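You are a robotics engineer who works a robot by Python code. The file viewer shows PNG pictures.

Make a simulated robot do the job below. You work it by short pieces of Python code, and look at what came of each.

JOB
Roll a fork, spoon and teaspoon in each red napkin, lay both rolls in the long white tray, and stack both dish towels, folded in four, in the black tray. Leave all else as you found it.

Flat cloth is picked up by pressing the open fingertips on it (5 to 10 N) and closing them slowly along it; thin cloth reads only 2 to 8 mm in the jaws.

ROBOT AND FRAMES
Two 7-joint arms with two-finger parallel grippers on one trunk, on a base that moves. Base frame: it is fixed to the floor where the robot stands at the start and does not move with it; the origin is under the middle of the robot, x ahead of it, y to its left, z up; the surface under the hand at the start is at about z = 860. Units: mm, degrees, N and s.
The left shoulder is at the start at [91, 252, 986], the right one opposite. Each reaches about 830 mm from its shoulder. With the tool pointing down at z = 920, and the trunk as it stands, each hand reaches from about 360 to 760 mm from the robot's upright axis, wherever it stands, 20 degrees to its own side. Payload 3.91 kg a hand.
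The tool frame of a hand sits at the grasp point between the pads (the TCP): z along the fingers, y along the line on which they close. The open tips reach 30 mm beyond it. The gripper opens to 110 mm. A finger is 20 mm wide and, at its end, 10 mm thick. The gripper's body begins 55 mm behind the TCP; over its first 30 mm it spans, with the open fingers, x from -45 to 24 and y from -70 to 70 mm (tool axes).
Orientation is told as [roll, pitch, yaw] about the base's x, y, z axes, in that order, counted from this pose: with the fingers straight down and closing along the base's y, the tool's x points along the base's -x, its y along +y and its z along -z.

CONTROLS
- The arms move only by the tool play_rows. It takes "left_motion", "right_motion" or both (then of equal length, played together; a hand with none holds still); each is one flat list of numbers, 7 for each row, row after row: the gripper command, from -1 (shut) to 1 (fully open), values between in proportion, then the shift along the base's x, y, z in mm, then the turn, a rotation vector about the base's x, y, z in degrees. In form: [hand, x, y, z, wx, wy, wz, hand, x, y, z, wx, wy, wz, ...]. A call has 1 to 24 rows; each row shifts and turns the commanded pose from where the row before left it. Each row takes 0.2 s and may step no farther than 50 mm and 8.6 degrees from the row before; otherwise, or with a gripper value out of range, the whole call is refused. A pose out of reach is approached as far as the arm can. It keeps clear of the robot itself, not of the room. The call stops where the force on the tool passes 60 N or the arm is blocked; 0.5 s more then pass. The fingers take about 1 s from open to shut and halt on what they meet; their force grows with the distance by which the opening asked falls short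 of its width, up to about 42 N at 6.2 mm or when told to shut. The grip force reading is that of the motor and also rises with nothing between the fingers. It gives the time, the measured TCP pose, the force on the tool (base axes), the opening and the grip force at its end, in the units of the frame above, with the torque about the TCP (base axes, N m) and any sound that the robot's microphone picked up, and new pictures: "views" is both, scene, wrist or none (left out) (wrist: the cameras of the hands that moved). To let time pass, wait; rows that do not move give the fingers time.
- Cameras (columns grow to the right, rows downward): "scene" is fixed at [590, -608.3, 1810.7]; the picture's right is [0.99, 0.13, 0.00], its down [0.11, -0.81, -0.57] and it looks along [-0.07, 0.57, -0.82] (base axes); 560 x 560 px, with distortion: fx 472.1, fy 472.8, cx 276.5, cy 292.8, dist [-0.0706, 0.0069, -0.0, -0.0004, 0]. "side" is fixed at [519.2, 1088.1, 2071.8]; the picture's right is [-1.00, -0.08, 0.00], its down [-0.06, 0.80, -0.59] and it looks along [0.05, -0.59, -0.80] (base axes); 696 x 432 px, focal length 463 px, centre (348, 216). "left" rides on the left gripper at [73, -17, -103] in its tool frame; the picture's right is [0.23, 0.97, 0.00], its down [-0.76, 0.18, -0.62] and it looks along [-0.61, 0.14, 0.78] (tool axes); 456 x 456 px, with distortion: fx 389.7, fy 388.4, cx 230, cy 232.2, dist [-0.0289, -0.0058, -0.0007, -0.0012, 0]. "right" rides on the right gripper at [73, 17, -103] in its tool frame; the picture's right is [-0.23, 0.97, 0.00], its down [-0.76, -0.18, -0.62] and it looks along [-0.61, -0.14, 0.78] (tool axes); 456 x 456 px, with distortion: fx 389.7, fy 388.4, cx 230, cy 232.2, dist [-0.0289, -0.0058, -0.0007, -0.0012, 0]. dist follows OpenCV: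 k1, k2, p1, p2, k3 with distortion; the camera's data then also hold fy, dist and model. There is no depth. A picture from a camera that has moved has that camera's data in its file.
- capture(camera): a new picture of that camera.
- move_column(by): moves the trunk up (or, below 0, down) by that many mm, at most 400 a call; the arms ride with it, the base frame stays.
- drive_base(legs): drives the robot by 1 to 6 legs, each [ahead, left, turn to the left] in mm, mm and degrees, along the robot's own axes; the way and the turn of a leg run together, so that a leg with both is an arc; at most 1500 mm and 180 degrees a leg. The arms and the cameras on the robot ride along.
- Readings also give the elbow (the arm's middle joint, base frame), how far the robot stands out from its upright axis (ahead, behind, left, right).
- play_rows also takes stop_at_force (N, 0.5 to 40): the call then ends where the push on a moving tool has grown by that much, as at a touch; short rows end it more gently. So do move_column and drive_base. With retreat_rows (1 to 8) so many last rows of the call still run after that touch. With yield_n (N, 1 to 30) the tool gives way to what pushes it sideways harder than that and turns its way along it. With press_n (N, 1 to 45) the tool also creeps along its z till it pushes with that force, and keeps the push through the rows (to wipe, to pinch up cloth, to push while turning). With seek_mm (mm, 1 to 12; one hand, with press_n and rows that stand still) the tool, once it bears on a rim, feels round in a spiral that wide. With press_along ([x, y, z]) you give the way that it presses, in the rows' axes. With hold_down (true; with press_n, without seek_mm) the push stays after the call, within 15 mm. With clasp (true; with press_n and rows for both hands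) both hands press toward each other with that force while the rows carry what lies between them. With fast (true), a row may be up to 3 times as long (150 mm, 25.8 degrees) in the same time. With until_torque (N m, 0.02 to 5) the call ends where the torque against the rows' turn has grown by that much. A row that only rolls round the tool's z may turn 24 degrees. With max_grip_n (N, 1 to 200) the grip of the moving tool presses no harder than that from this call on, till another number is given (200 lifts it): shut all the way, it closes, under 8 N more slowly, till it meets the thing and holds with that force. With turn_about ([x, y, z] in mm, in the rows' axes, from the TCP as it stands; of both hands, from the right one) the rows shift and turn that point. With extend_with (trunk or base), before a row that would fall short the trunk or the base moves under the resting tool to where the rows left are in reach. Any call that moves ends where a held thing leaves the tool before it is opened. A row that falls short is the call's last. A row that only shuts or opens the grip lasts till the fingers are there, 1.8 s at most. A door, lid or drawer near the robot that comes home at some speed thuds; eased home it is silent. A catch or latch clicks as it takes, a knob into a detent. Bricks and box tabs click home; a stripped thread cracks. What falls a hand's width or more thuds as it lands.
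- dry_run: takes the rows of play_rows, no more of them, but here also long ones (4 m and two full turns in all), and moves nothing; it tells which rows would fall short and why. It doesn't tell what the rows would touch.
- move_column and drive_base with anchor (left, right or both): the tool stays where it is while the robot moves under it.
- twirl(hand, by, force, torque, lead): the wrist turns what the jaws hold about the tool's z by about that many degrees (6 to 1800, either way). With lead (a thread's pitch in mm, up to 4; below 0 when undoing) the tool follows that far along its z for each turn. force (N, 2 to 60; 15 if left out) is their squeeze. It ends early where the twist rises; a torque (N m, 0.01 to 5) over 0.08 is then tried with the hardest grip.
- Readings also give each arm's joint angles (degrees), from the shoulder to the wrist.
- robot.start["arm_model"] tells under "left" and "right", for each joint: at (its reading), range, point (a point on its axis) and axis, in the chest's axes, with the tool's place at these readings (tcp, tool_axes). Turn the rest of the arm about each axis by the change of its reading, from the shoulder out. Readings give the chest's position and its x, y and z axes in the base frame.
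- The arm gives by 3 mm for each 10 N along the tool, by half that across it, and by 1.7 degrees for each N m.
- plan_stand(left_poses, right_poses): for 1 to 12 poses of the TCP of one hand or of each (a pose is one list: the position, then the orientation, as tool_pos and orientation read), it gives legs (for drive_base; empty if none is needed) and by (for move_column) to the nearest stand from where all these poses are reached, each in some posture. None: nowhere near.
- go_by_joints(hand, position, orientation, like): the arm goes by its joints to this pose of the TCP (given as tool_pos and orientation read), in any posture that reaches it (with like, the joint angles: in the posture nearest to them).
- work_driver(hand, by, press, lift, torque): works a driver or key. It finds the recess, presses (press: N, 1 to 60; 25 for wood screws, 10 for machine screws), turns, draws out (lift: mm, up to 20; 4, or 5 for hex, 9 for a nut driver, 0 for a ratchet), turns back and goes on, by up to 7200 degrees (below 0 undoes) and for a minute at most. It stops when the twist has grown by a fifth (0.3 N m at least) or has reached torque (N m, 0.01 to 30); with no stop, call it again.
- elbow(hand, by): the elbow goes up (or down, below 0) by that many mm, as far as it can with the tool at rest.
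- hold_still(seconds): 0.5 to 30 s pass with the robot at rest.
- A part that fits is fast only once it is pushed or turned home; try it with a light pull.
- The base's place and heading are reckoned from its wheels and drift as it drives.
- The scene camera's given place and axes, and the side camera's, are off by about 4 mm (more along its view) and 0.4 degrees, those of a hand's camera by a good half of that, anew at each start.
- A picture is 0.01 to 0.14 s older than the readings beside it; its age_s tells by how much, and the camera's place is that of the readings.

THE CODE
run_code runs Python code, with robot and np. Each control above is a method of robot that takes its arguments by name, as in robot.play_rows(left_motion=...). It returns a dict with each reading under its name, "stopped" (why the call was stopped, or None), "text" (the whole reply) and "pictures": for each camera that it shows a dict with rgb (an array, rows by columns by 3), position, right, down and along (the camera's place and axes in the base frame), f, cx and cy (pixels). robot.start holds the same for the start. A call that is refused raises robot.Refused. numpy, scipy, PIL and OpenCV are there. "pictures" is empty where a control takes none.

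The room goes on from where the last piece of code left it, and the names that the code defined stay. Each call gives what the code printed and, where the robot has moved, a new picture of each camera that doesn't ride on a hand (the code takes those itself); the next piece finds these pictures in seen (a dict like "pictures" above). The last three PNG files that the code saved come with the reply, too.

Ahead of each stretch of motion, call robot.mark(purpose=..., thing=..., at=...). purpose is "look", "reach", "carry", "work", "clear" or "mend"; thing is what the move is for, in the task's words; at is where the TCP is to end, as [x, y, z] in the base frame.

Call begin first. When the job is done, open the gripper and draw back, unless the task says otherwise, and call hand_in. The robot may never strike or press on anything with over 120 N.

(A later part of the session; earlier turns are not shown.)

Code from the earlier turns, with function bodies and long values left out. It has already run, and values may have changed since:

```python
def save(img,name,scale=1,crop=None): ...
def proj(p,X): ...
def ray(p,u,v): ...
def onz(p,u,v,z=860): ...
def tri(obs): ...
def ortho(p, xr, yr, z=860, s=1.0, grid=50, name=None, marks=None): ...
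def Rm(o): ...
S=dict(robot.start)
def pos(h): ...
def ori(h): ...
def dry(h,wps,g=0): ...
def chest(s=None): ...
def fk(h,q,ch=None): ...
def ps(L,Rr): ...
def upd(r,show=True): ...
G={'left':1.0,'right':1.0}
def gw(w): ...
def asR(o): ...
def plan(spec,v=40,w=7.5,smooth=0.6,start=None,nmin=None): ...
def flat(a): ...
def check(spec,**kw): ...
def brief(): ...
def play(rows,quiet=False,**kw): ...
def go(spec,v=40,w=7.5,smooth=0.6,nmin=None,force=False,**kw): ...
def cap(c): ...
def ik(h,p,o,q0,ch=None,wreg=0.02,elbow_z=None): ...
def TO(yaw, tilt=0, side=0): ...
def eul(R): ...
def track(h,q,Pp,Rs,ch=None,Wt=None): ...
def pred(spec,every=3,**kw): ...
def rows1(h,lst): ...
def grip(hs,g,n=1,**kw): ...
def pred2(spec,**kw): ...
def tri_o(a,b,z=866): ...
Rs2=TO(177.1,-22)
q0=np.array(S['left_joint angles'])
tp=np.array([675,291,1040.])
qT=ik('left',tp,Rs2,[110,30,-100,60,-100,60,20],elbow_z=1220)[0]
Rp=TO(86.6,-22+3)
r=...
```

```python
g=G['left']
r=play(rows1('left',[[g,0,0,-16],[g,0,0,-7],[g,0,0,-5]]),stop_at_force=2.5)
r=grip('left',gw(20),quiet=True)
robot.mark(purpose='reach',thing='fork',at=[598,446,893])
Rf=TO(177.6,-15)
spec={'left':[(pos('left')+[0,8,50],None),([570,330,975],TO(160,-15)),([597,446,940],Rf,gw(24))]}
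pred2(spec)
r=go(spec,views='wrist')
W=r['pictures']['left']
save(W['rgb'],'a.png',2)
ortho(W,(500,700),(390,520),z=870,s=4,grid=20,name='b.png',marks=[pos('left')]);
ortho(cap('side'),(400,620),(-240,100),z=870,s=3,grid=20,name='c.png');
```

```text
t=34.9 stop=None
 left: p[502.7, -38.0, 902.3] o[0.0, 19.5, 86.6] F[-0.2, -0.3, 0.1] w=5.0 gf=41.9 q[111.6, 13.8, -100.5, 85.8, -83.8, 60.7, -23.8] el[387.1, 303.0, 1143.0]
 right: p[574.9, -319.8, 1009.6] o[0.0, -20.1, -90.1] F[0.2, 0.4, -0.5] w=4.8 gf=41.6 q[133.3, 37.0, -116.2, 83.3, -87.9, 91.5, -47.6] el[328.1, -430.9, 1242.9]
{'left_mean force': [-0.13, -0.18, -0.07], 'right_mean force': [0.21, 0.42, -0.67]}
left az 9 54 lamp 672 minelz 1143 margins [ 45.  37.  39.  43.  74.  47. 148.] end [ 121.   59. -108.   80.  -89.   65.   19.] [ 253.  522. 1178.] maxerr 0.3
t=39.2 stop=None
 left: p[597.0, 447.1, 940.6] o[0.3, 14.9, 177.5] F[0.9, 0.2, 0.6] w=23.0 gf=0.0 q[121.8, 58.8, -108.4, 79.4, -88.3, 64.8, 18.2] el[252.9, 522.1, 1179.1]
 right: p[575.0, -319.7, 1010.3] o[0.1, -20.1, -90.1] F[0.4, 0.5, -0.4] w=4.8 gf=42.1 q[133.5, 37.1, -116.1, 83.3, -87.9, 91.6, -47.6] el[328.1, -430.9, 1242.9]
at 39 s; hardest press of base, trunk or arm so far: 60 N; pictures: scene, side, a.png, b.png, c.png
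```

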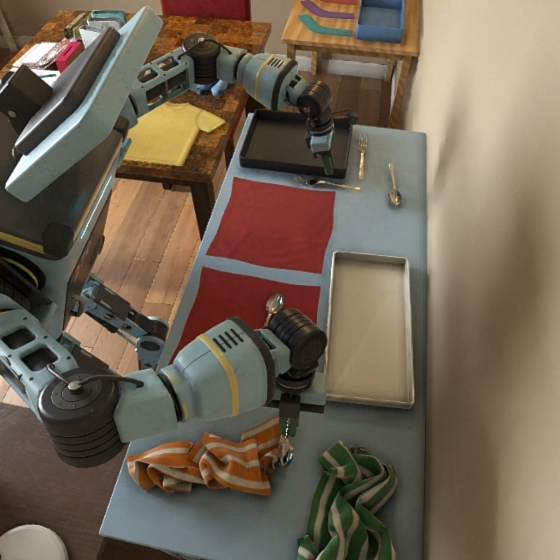

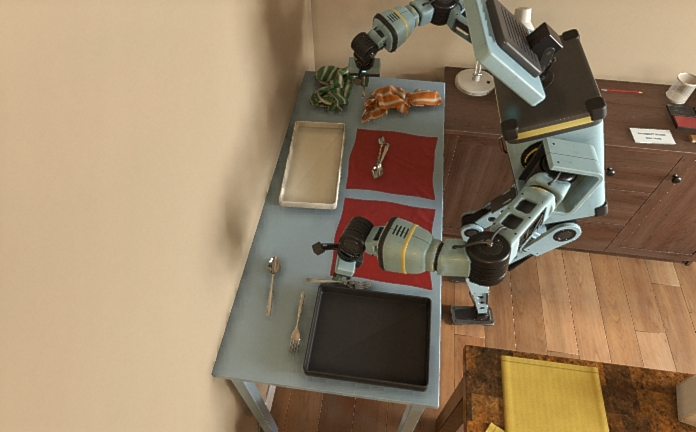

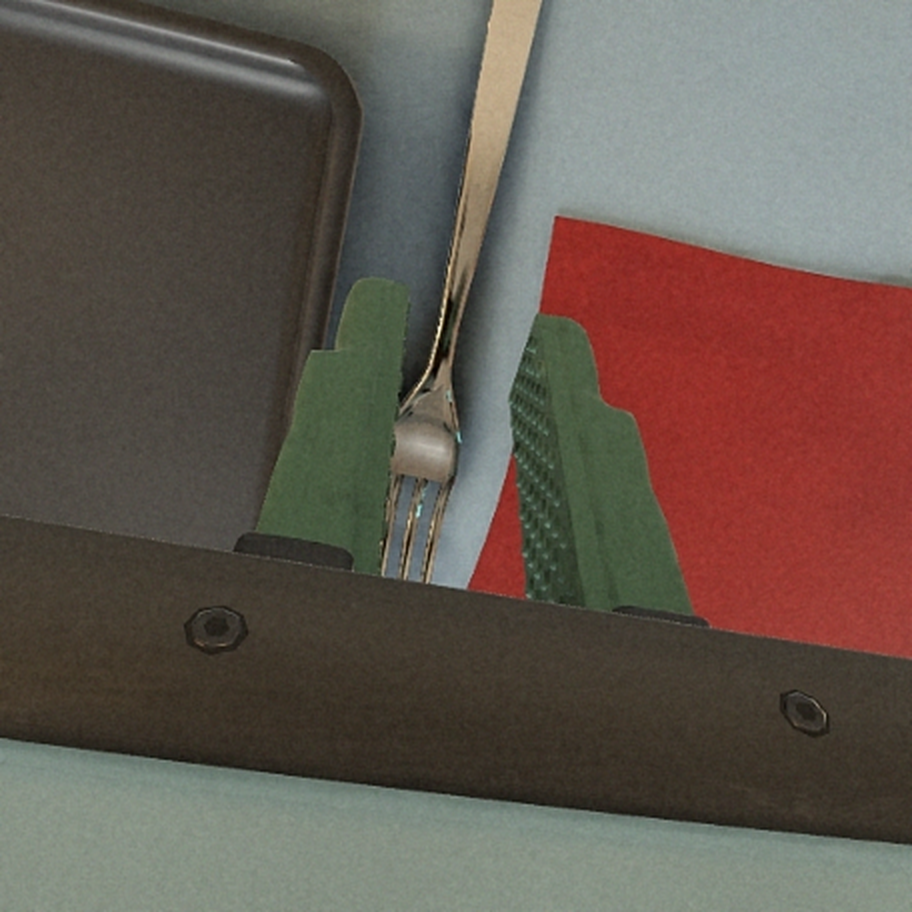

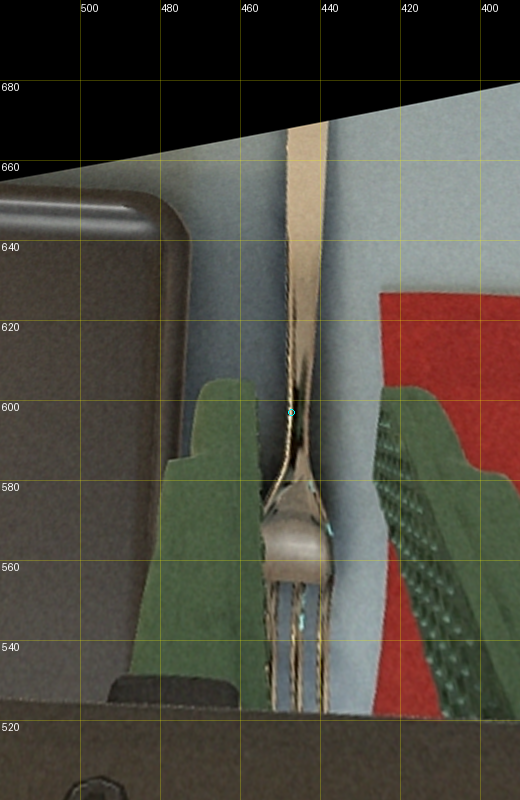

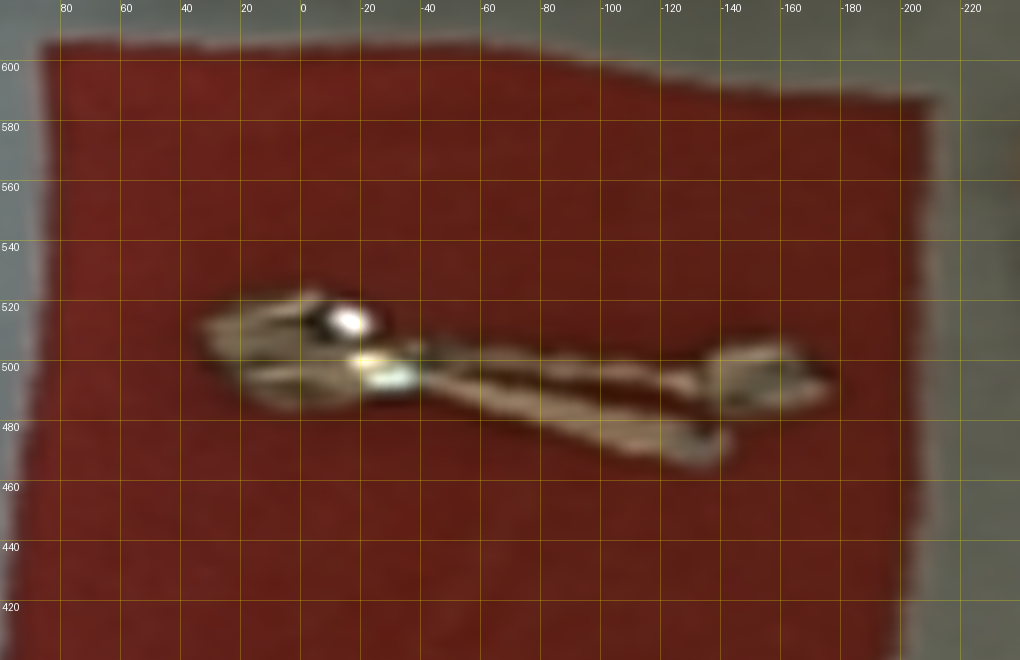

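```python
r=go({'left':[([598.5,444.3,912],None,gw(18))]},v=20,smooth=0,quiet=True)
g=G['left']; d=np.array([598.5,444.3,894.8])-pos('left')
r=play(rows1('left',[[g,*(d*0.6)],[g,*(d*0.4)]]),stop_at_force=3)
if not r['stopped']:
    r=grip('left',-1)
    if 2<S['left_gripper_width']<14:
        robot.mark(purpose='carry',thing='fork',at=[495.5,-52,908])
        spec={'left':[([596,441,950],None),([550,150,965],TO(115,-15)),([496,-50,945],TO(82,-15)),([495.5,-52,925],None)]}
        r=go(spec,views='wrist')
        W=r['pictures']['left']
        save(W['rgb'],'a.png',2)
        ortho(W,(430,570),(-220,80),z=868,s=4,grid=20,name='b.png',marks=[pos('left')]);
```

```text
t=41.5 stop=None
 left: p[598.9, 444.0, 895.3] o[0.2, 14.8, 177.4] F[0.1, 0.0, 0.8] w=17.0 gf=0.0 q[116.7, 57.3, -108.8, 77.6, -89.7, 59.7, 18.5] el[261.1, 517.1, 1161.9]
 right: p[574.9, -319.9, 1009.6] o[0.0, -20.1, -90.1] F[0.0, 0.8, -0.5] w=4.8 gf=42.0 q[133.4, 37.0, -116.1, 83.3, -87.9, 91.6, -47.6] el[328.1, -430.9, 1242.9]
{'left_mean force': [-0.03, 0.25, 1.47], 'right_mean force': [0.07, 0.71, -0.65]}
t=42.0 stop=None
 left: p[598.9, 444.1, 895.8] o[0.1, 14.9, 177.4] F[-0.2, 0.3, 2.0] w=0.0 gf=32.3 q[116.7, 57.3, -108.8, 77.6, -89.7, 59.8, 18.6] el[261.1, 517.1, 1161.9]
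 right: p[574.8, -319.9, 1009.6] o[0.0, -20.1, -90.1] F[0.1, 0.7, -0.7] w=4.8 gf=42.1 q[133.4, 37.0, -116.1, 83.3, -87.9, 91.6, -47.6] el[328.1, -430.9, 1242.9]
at 42 s; hardest press of base, trunk or arm so far: 60 N; pictures: scene, side
```

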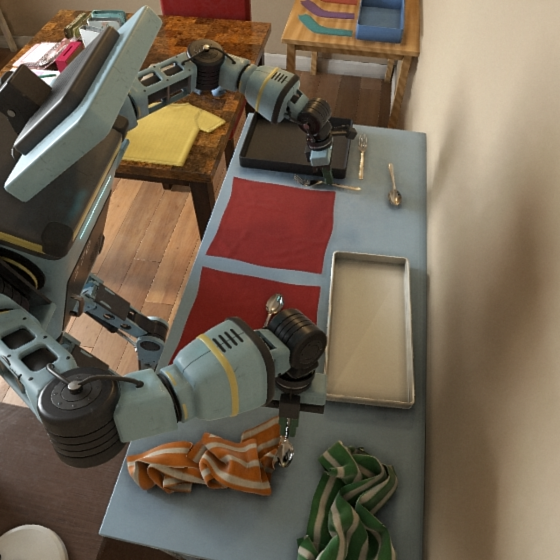

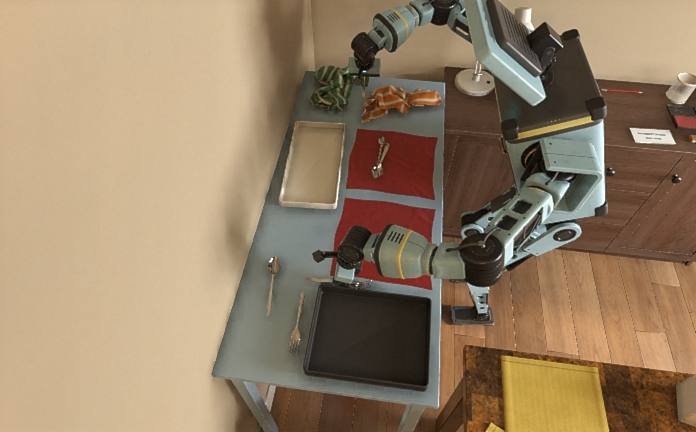

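```python
W=cap('left'); save(W['rgb'],'a.png',2); save(W['rgb'],'b.png',5,(150,80,310,280))
```

```text
at 42 s; hardest press of base, trunk or arm so far: 60 N; pictures: a.png, b.png
```

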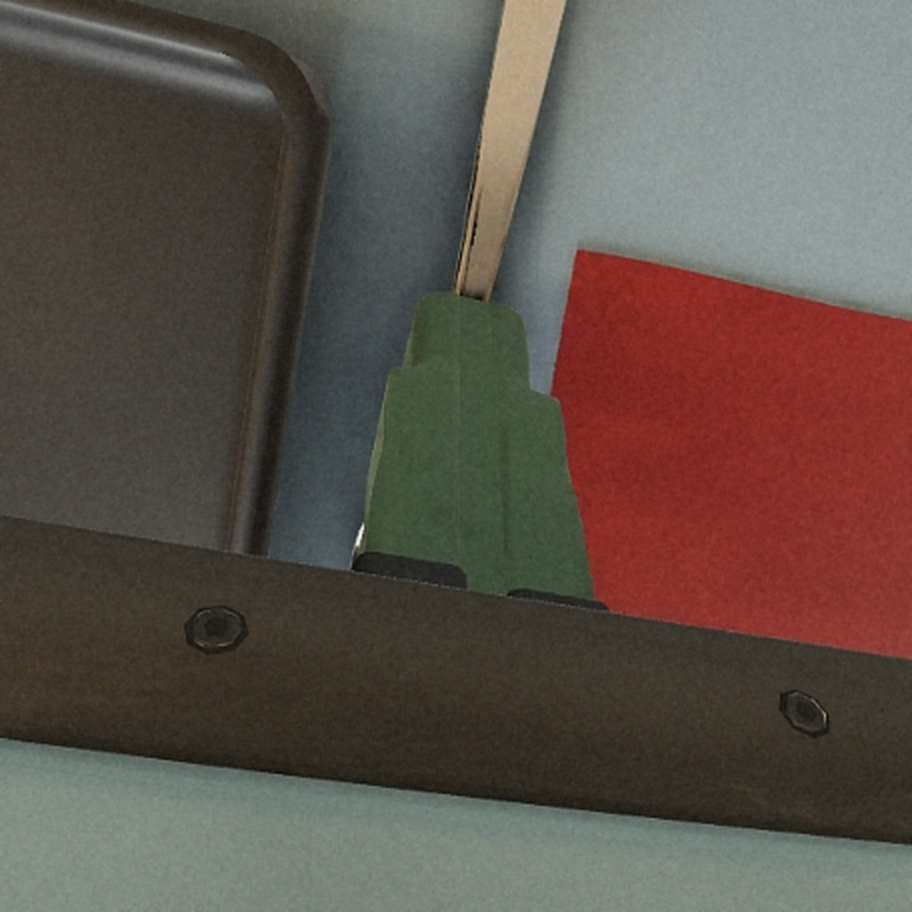

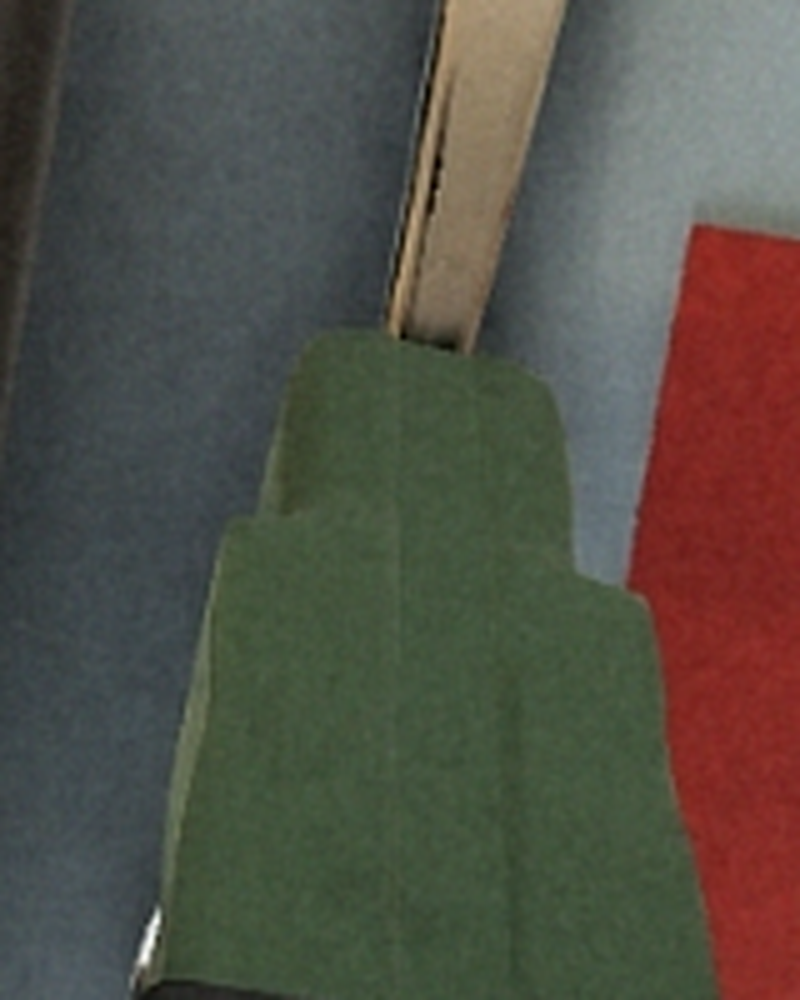

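```python
robot.mark(purpose='mend',thing='fork',at=[597,444,888])
g=gw(18)
r=grip('left',g,quiet=True)
r=play(rows1('left',[[g,-2,0.3,-4],[g,0,0,-4],[g,0,0,-4],[g,0,0,-3],[g,0,0,1.2]]),stop_at_force=3,retreat_rows=1)
zf=pos('left')[2]
r=grip('left',-1,views='wrist'); save(r['pictures']['left']['rgb'],'a.png',2)
```

```text
{'left_mean force': [0.13, 0.17, 1.27], 'right_mean force': [0.08, 0.72, -0.6]}
{'stopped in row 5 (left hand)': "the force on the tool changed by as much as was asked; the commanded pose now lies on the row's line, as far along as the tool got"}
t=44.1 stop=stopped in row 5 (left hand): the force on the tool changed by as much as was asked; the commanded pose now lies on the row's line, as far along as the tool got
 left: p[596.7, 444.7, 885.1] o[0.1, 14.9, 177.3] F[0.1, 0.3, 0.8] w=18.0 gf=0.1 q[115.5, 57.3, -108.8, 77.5, -90.2, 58.6, 18.7] el[261.0, 516.9, 1156.7]
 right: p[574.8, -319.9, 1009.6] o[0.0, -20.1, -90.1] F[0.1, 0.7, -0.5] w=4.8 gf=41.7 q[133.4, 37.0, -116.1, 83.3, -87.9, 91.6, -47.6] el[328.1, -430.9, 1242.9]
{'left_mean force': [0.18, 0.11, 0.77], 'right_mean force': [0.12, 0.59, -0.35]}
t=44.6 stop=None
 left: p[596.8, 444.6, 885.0] o[0.1, 14.9, 177.3] F[0.2, 0.1, 0.7] w=6.5 gf=42.0 q[115.5, 57.4, -108.8, 77.6, -90.2, 58.6, 18.7] el[261.0, 516.9, 1156.7]
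 right: p[574.9, -319.9, 1009.6] o[0.0, -20.1, -90.1] F[0.2, 0.7, -0.4] w=4.8 gf=42.1 q[133.4, 37.0, -116.1, 83.3, -87.9, 91.6, -47.6] el[328.1, -430.9, 1242.9]
at 45 s; hardest press of base, trunk or arm so far: 60 N; pictures: scene, side, a.png
```

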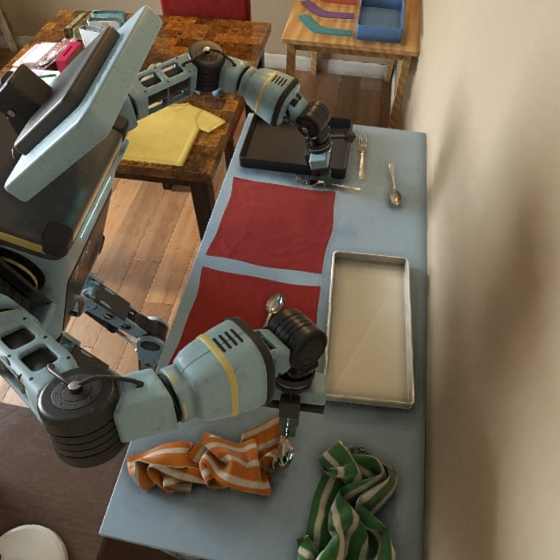

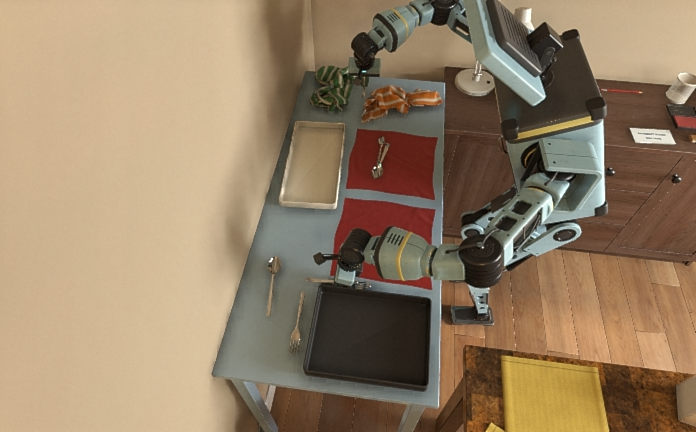

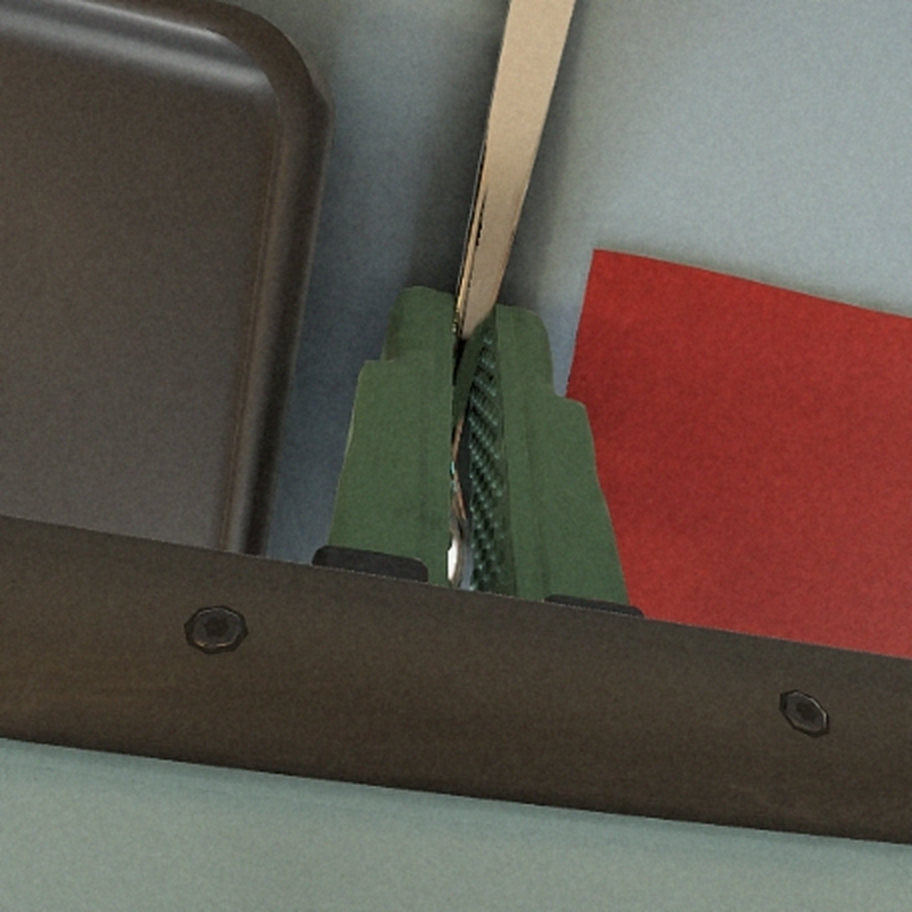

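```python
robot.mark(purpose='carry',thing='fork',at=[495.5,-52,900])
spec={'left':[([596,441,945],None),([550,150,960],TO(115,-15)),([496,-50,940],TO(82,-15)),([495.5,-52,916],None)]}
r=go(spec,views='wrist',quiet=True)
W=r['pictures']['left']; save(W['rgb'],'a.png',2)
g=G['left']
r=play(rows1('left',[[g,0,0,-6],[g,0,0,-5],[g,0,0,-4],[g,0,0,-3]]),stop_at_force=1.5,views='wrist')
W=r['pictures']['left']; save(W['rgb'],'b.png',2)
```

```text
{'stopped in row 4 (left hand)': "the force on the tool changed by as much as was asked; the commanded pose now lies on the row's line, as far along as the tool got"}
t=50.1 stop=stopped in row 4 (left hand): the force on the tool changed by as much as was asked; the commanded pose now lies on the row's line, as far along as the tool got
 left: p[494.8, -52.5, 900.1] o[0.1, 15.0, 82.3] F[0.0, -0.5, -0.3] w=6.5 gf=41.9 q[112.5, 9.3, -101.5, 83.1, -83.5, 64.5, -25.8] el[389.9, 276.9, 1147.0]
 right: p[574.8, -319.9, 1009.5] o[0.0, -20.1, -90.1] F[0.1, 0.5, -0.2] w=4.8 gf=42.1 q[133.4, 37.0, -116.2, 83.3, -87.9, 91.6, -47.6] el[328.1, -430.9, 1242.9]
at 50 s; hardest press of base, trunk or arm so far: 60 N; pictures: scene, side, a.png, b.png
```

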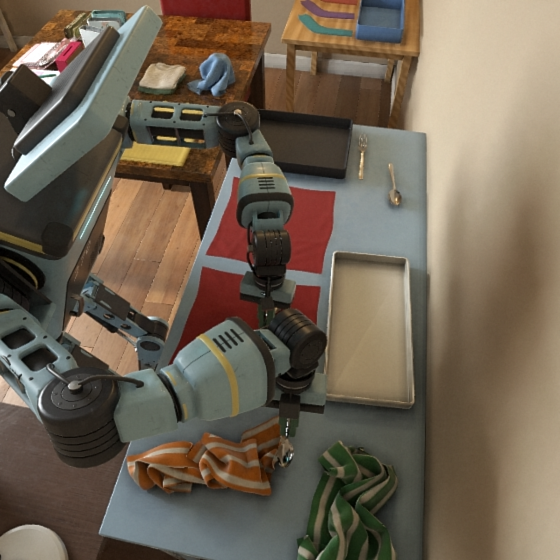

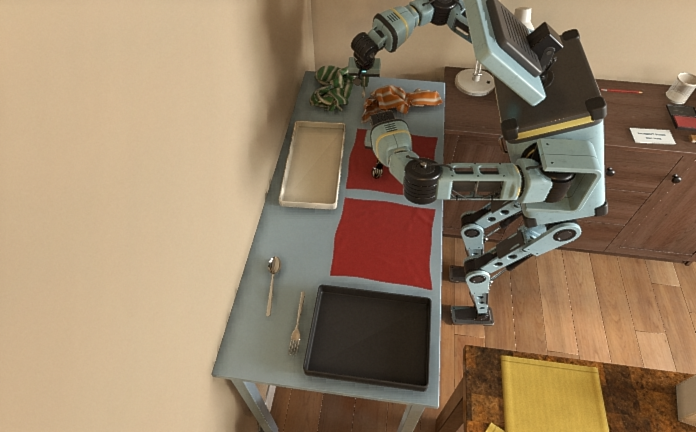

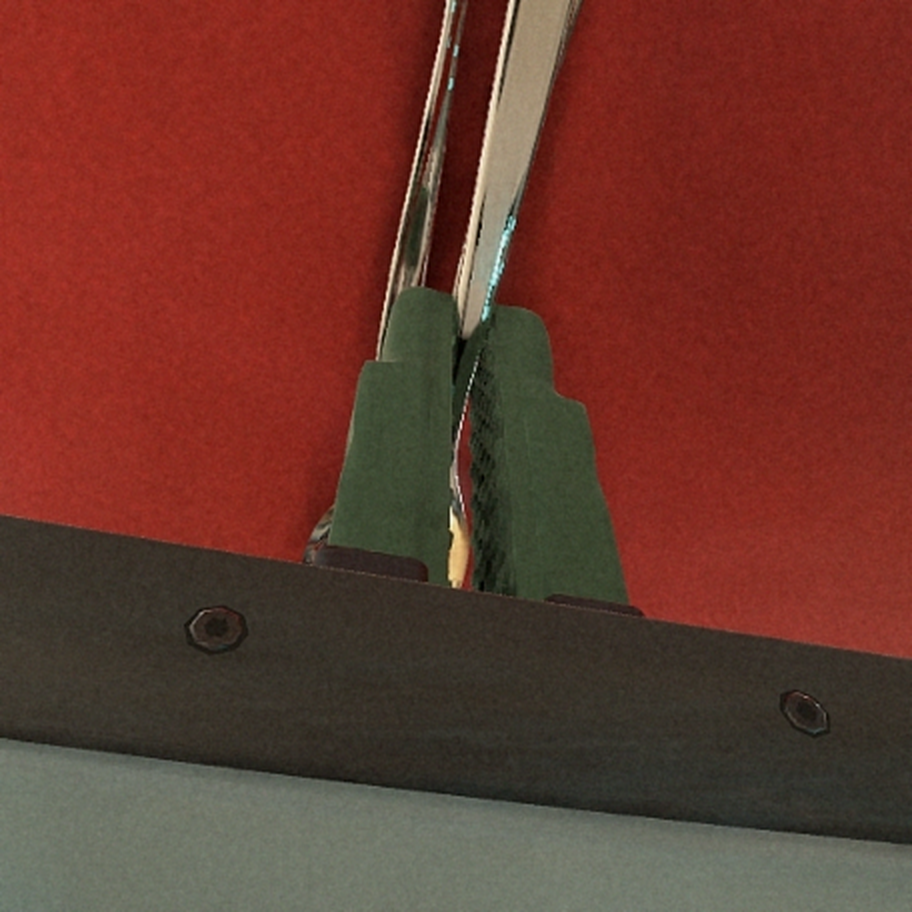

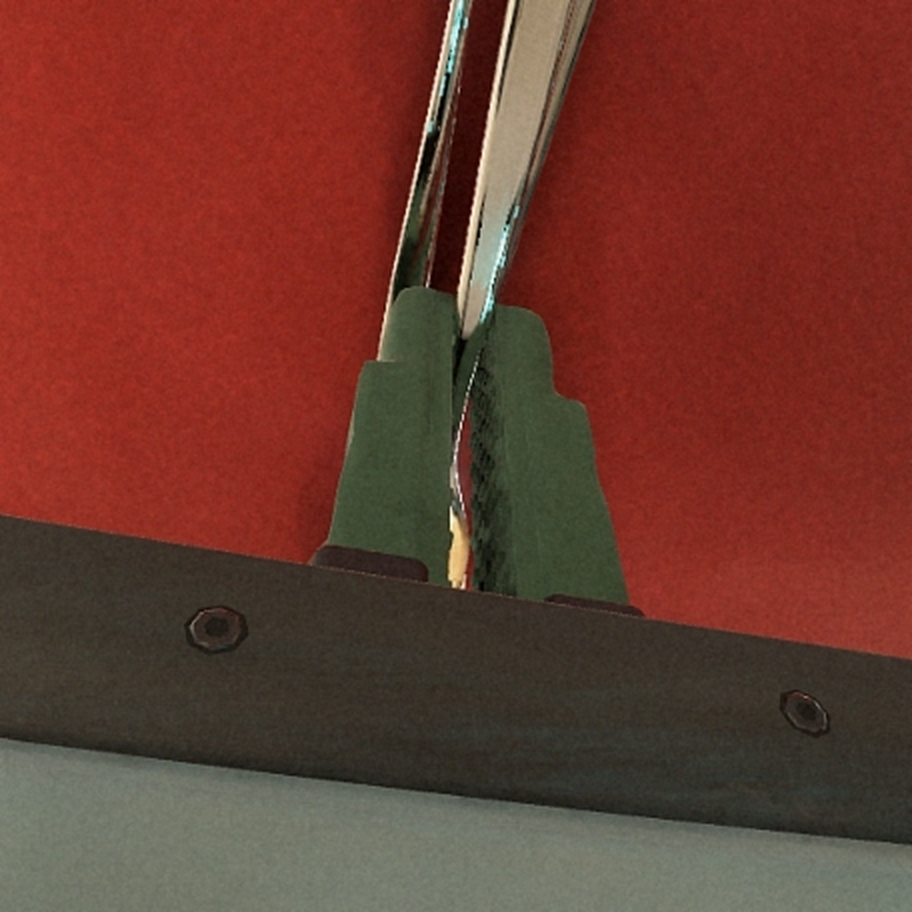

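```python
r=grip('left',gw(18),quiet=True)
robot.mark(purpose='reach',thing='spoon',at=[794,470,888])
r=go({'left':[(pos('left')+[0,8,50],None),([600,230,985],TO(95,-5),gw(30))]})
ortho(cap('side'),(400,620),(-240,100),z=870,s=3,grid=20,name='c.png');
r=upd(robot.drive_base(legs=[[135,200,0]]))
```

```text
{'left_mean force': [0.01, -0.3, -0.36], 'right_mean force': [0.16, 0.45, -0.48]}
t=53.1 stop=None
 left: p[599.6, 230.3, 985.0] o[0.1, 5.3, 94.9] F[0.2, -0.1, -0.2] w=30.5 gf=0.0 q[121.6, 35.5, -100.4, 76.1, -78.8, 81.9, -45.7] el[344.1, 421.0, 1193.9]
 right: p[574.9, -319.8, 1009.5] o[0.0, -20.1, -90.1] F[0.1, 0.1, -0.6] w=4.8 gf=41.5 q[133.4, 37.0, -116.1, 83.3, -87.9, 91.6, -47.6] el[328.1, -430.9, 1242.9]
clock: 55.9
left_tool_pos: [732.2, 427.5, 985.2]
left_orientation: [0.0, 5.2, 94.7]
left_wrist_force: [-0.1, -0.1, -0.2]
left_moment: [0.0, -0.01, 0.0]
left_gripper_width: 30.5
left_gripper_force: 0.1
left_joint angles: [121.7, 35.5, -100.5, 76.2, -78.9, 81.9, -45.7]
left_elbow: [477.0, 619.1, 1195.1]
right_tool_pos: [706.0, -122.6, 1009.7]
right_orientation: [0.0, -20.1, -90.3]
right_wrist_force: [0.2, 0.8, -0.4]
right_moment: [-0.1, 0.02, -0.02]
right_gripper_width: 4.8
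right_gripper_force: 42.3
right_joint angles: [133.4, 37.1, -116.1, 83.3, -87.9, 91.6, -47.6]
right_elbow: [458.1, -233.1, 1243.1]
trunk travel left (down, up): [-424.0, 90.0]
robot x, y, heading: [130.6, 199.0, -0.2]
stands out: [660.0, 280.0, 500.0, 510.0]
chest position: [171.2, 199.1, 1170.9]
chest axes: [[0.912, -0.0029, -0.4102], [0.0031, 1.0, -0.0002], [0.4102, -0.0011, 0.912]]
hardest press of base, trunk or arm so far: 60 N
stops so far: 2
at 56 s; hardest press of base, trunk or arm so far: 60 N; pictures: scene, side, c.png
```

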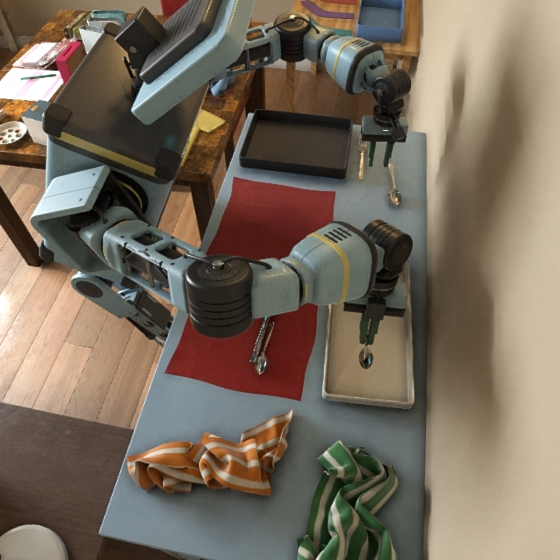

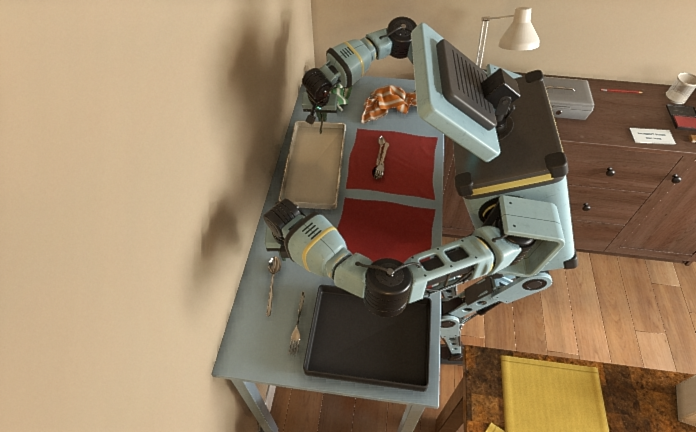

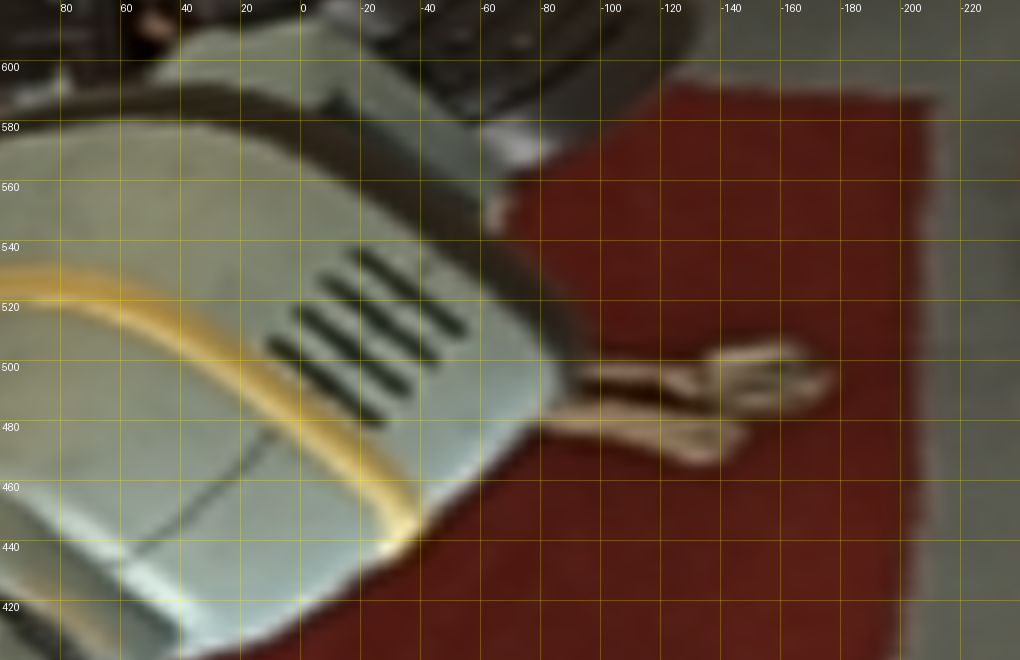

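```python
spec={'left':[([785,460,960],TO(94,0)),([792,463,930],None)]}
pred2(spec)
r=go(spec,v=30,views='wrist')
W=r['pictures']['left']
save(W['rgb'],'a.png',2)
ortho(W,(740,900),(360,560),z=868,s=4,grid=20,name='b.png',marks=[pos('left')]);
ortho(seen['side'],(400,620),(-240,100),z=870,s=3,grid=20,name='c.png');
```

```text
left az 20 30 lamp 881 minelz 1163 margins [ 48.  48.  44.  49.  83.  32. 111.] end [ 115.   25. -103.   51.  -81.   81.  -61.] [ 504.  566. 1163.] maxerr 0.3
t=57.0 stop=None
 left: p[792.1, 463.1, 929.6] o[0.1, 0.1, 94.0] F[0.1, 0.1, 0.5] w=30.5 gf=0.1 q[115.1, 25.3, -102.1, 50.8, -81.8, 81.5, -61.0] el[504.1, 565.0, 1161.2]
 right: p[706.2, -122.6, 1009.7] o[0.0, -20.1, -90.3] F[0.3, 0.8, -0.8] w=4.8 gf=42.4 q[133.4, 37.0, -116.1, 83.3, -87.9, 91.6, -47.6] el[458.9, -233.1, 1242.9]
at 57 s; hardest press of base, trunk or arm so far: 60 N; pictures: scene, side, a.png, b.png, c.png
```

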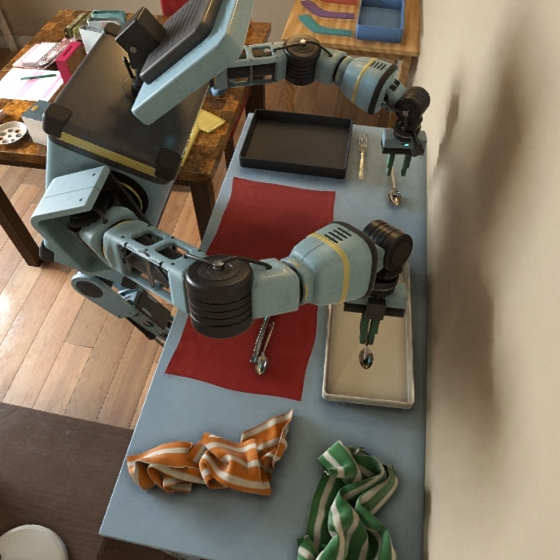

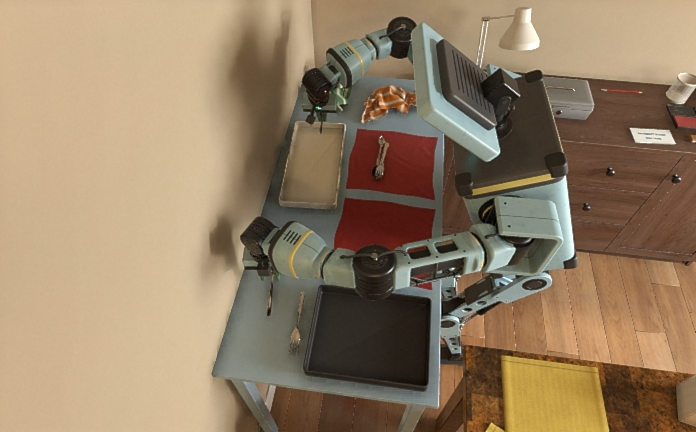

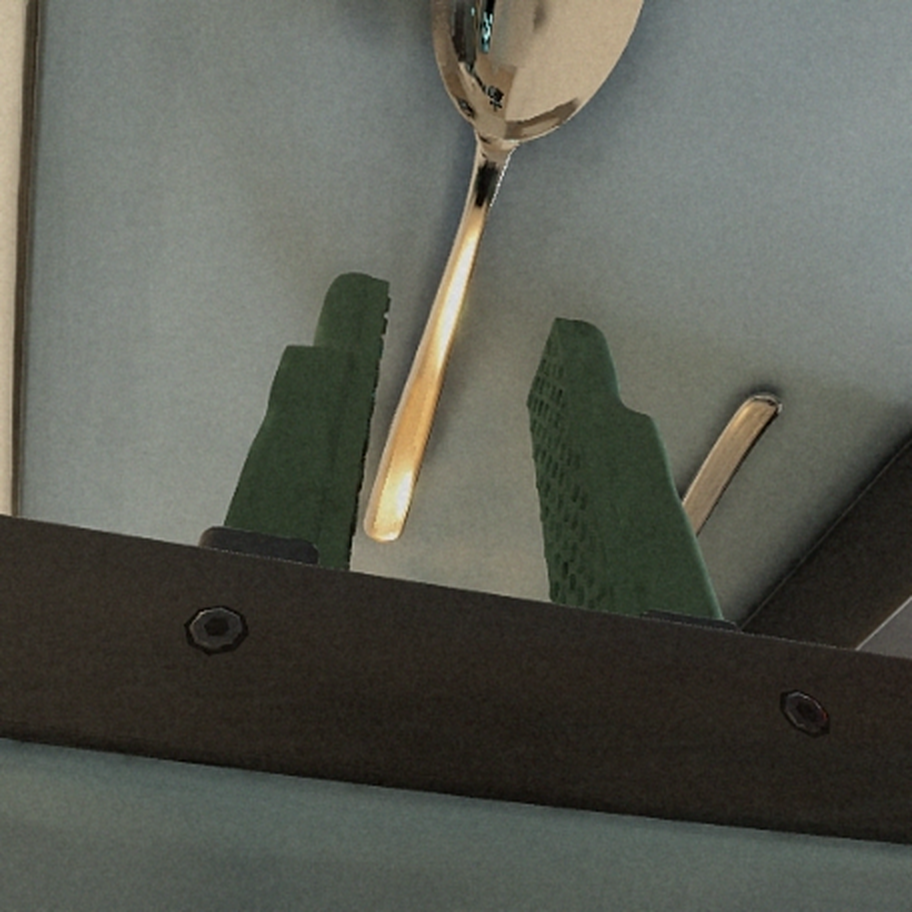

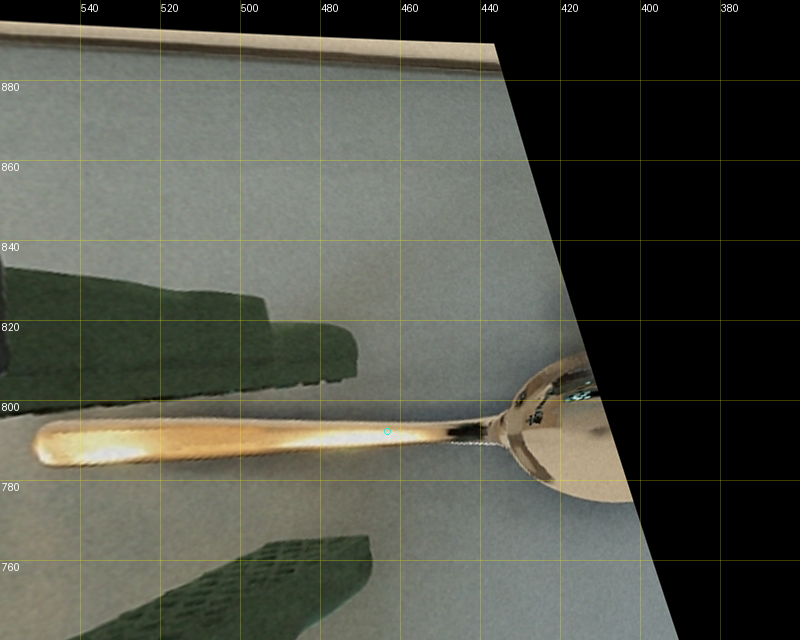

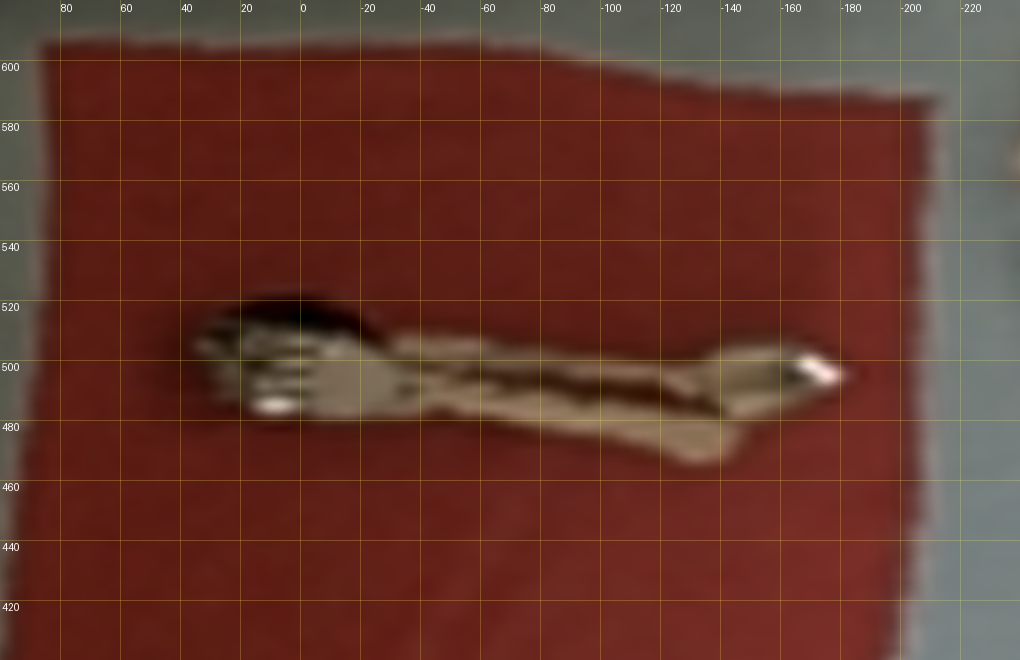

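```python
r=go({'left':[([791.5,456,898],TO(92,0)),([791.5,456,886],None)]},v=[25,10],smooth=0,quiet=True)
r=grip('left',-1)
if 2<S['left_gripper_width']<14:
    robot.mark(purpose='carry',thing='spoon',at=[520,255,889])
    r=go({'left':[([785,452,935],None),([545,275,940],TO(86.3,0)),([520,255,910],None),([520,255,889],None)]},v=[40,40,35,14],views='wrist')
    W=r['pictures']['left']; save(W['rgb'],'a.png',1.5)
    if not r['stopped']: r=grip('left',gw(24),quiet=True)
print(tri_o((699,488),(699,478)),tri_o((699,615),(701,593)),tri_o((699,705),(700,668)))
```

```text
{'left_mean force': [0.02, 0.1, 0.2], 'right_mean force': [0.35, 0.66, -0.54]}
t=58.7 stop=None
 left: p[791.2, 455.7, 886.3] o[0.1, 0.0, 91.9] F[0.1, 0.3, 0.5] w=5.5 gf=42.2 q[111.0, 23.6, -102.4, 48.9, -83.0, 77.8, -63.1] el[506.0, 555.8, 1138.0]
 right: p[706.0, -122.6, 1009.8] o[0.0, -20.1, -90.3] F[0.4, 0.7, -0.5] w=4.8 gf=42.3 q[133.4, 37.0, -116.1, 83.3, -87.9, 91.6, -47.6] el[458.9, -233.1, 1242.9]
t=61.7 stop=None
 left: p[519.8, 255.1, 888.8] o[0.0, -0.3, 86.6] F[-0.1, 0.0, -0.6] w=5.5 gf=42.3 q[116.4, 22.3, -107.7, 115.3, -95.4, 74.2, 0.3] el[509.0, 550.2, 1167.1]
 right: p[706.1, -122.6, 1009.7] o[0.0, -20.1, -90.3] F[0.3, 0.5, -0.3] w=4.8 gf=41.9 q[133.2, 37.0, -116.2, 83.3, -88.0, 91.5, -47.6] el[457.8, -232.9, 1243.0]
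{'left_mean force': [-0.02, -0.03, -0.22], 'right_mean force': [0.3, 0.51, -0.32]}
(array([698.2, 480.9, 871.8]), array([0.1, 0.1])) (array([698.3, 598.3, 878.8]), array([0.8, 0.8])) (array([696.7, 675.4, 887.1]), array([0.2, 0.2]))
at 63 s; hardest press of base, trunk or arm so far: 60 N; pictures: scene, side, a.png
```

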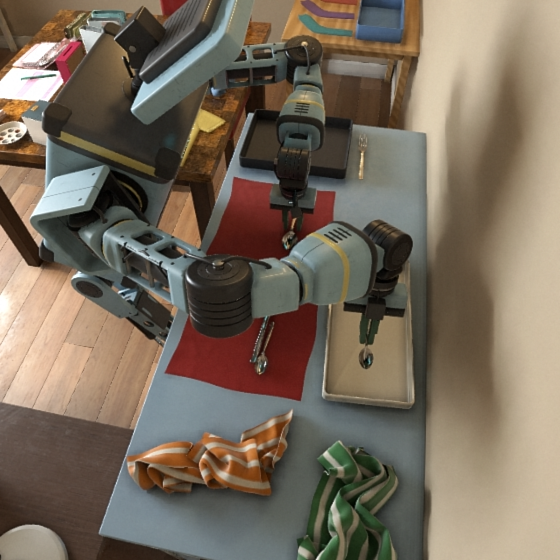

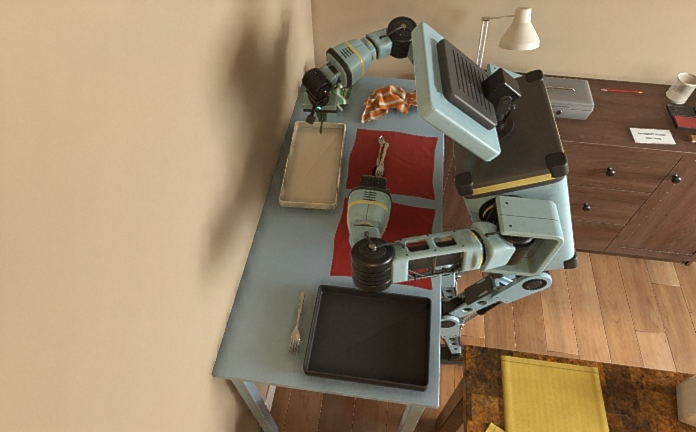

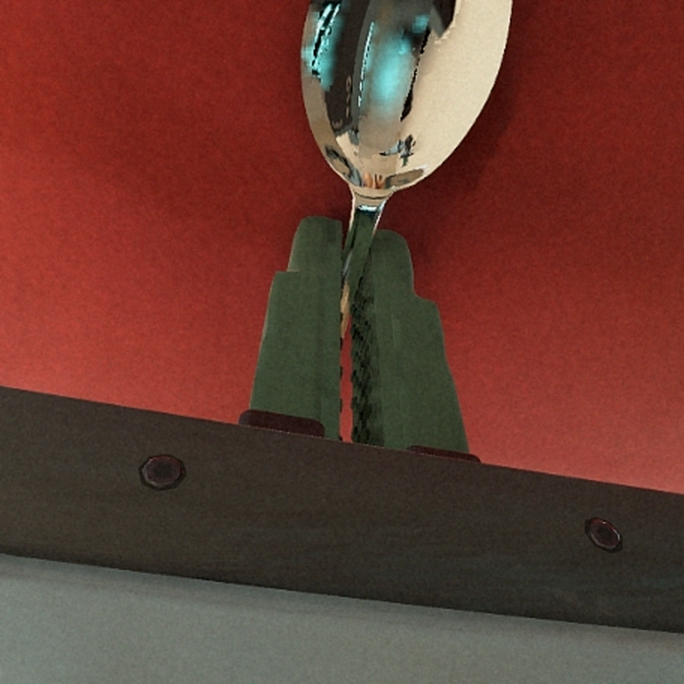

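```python
robot.mark(purpose='carry',thing='teaspoon',at=[514,255,906])
spec={'left':[([522,265,945],None),([660,520,965],TO(90,0)),([696,577,930],None,gw(24))],
      'right':[([680,-80,1005],None),([545,170,975],TO(-88,20)),([514,255,930],TO(-87,20))]}
pred2(spec)
r=go(spec,views='wrist')
WL,WR=r['pictures']['left'],r['pictures']['right']
save(np.hstack([WL['rgb'],WR['rgb']]),'a.png',1.6)
ortho(WL,(620,760),(470,690),z=864,s=4,grid=20,name='b.png',marks=[pos('left')]);
ortho(WR,(450,590),(150,350),z=872,s=4,grid=20,name='c.png',marks=[pos('right')]);
```

```text
left az 17 48 lamp 881 minelz 1167 margins [ 46.  45.  39.  26.  69.  33. 111.] end [ 120.   52. -107.   82.  -85.   79.  -61.] [ 417.  696. 1178.] maxerr 0.3
right az -34 14 lamp 377 minelz 1208 margins [ 36.  14.  31.  42.  76.  23. 124.] end [ 124.   -9. -109.   90.  -79.   90.    2.] [ 509.   28. 1208.] maxerr 0.2
t=65.5 stop=None
 left: p[696.2, 577.5, 930.4] o[0.0, 0.3, 89.5] F[0.0, -0.2, -0.1] w=24.5 gf=0.0 q[120.5, 52.4, -106.7, 81.9, -84.3, 78.7, -62.0] el[417.0, 696.0, 1177.0]
 right: p[514.4, 255.7, 929.6] o[-0.1, -19.9, -87.2] F[0.3, 0.1, -0.4] w=4.8 gf=42.1 q[123.6, -9.2, -108.1, 89.7, -79.2, 90.7, 2.7] el[509.9, 27.0, 1205.0]
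at 65 s; hardest press of base, trunk or arm so far: 60 N; pictures: scene, side, a.png, b.png, c.png
```

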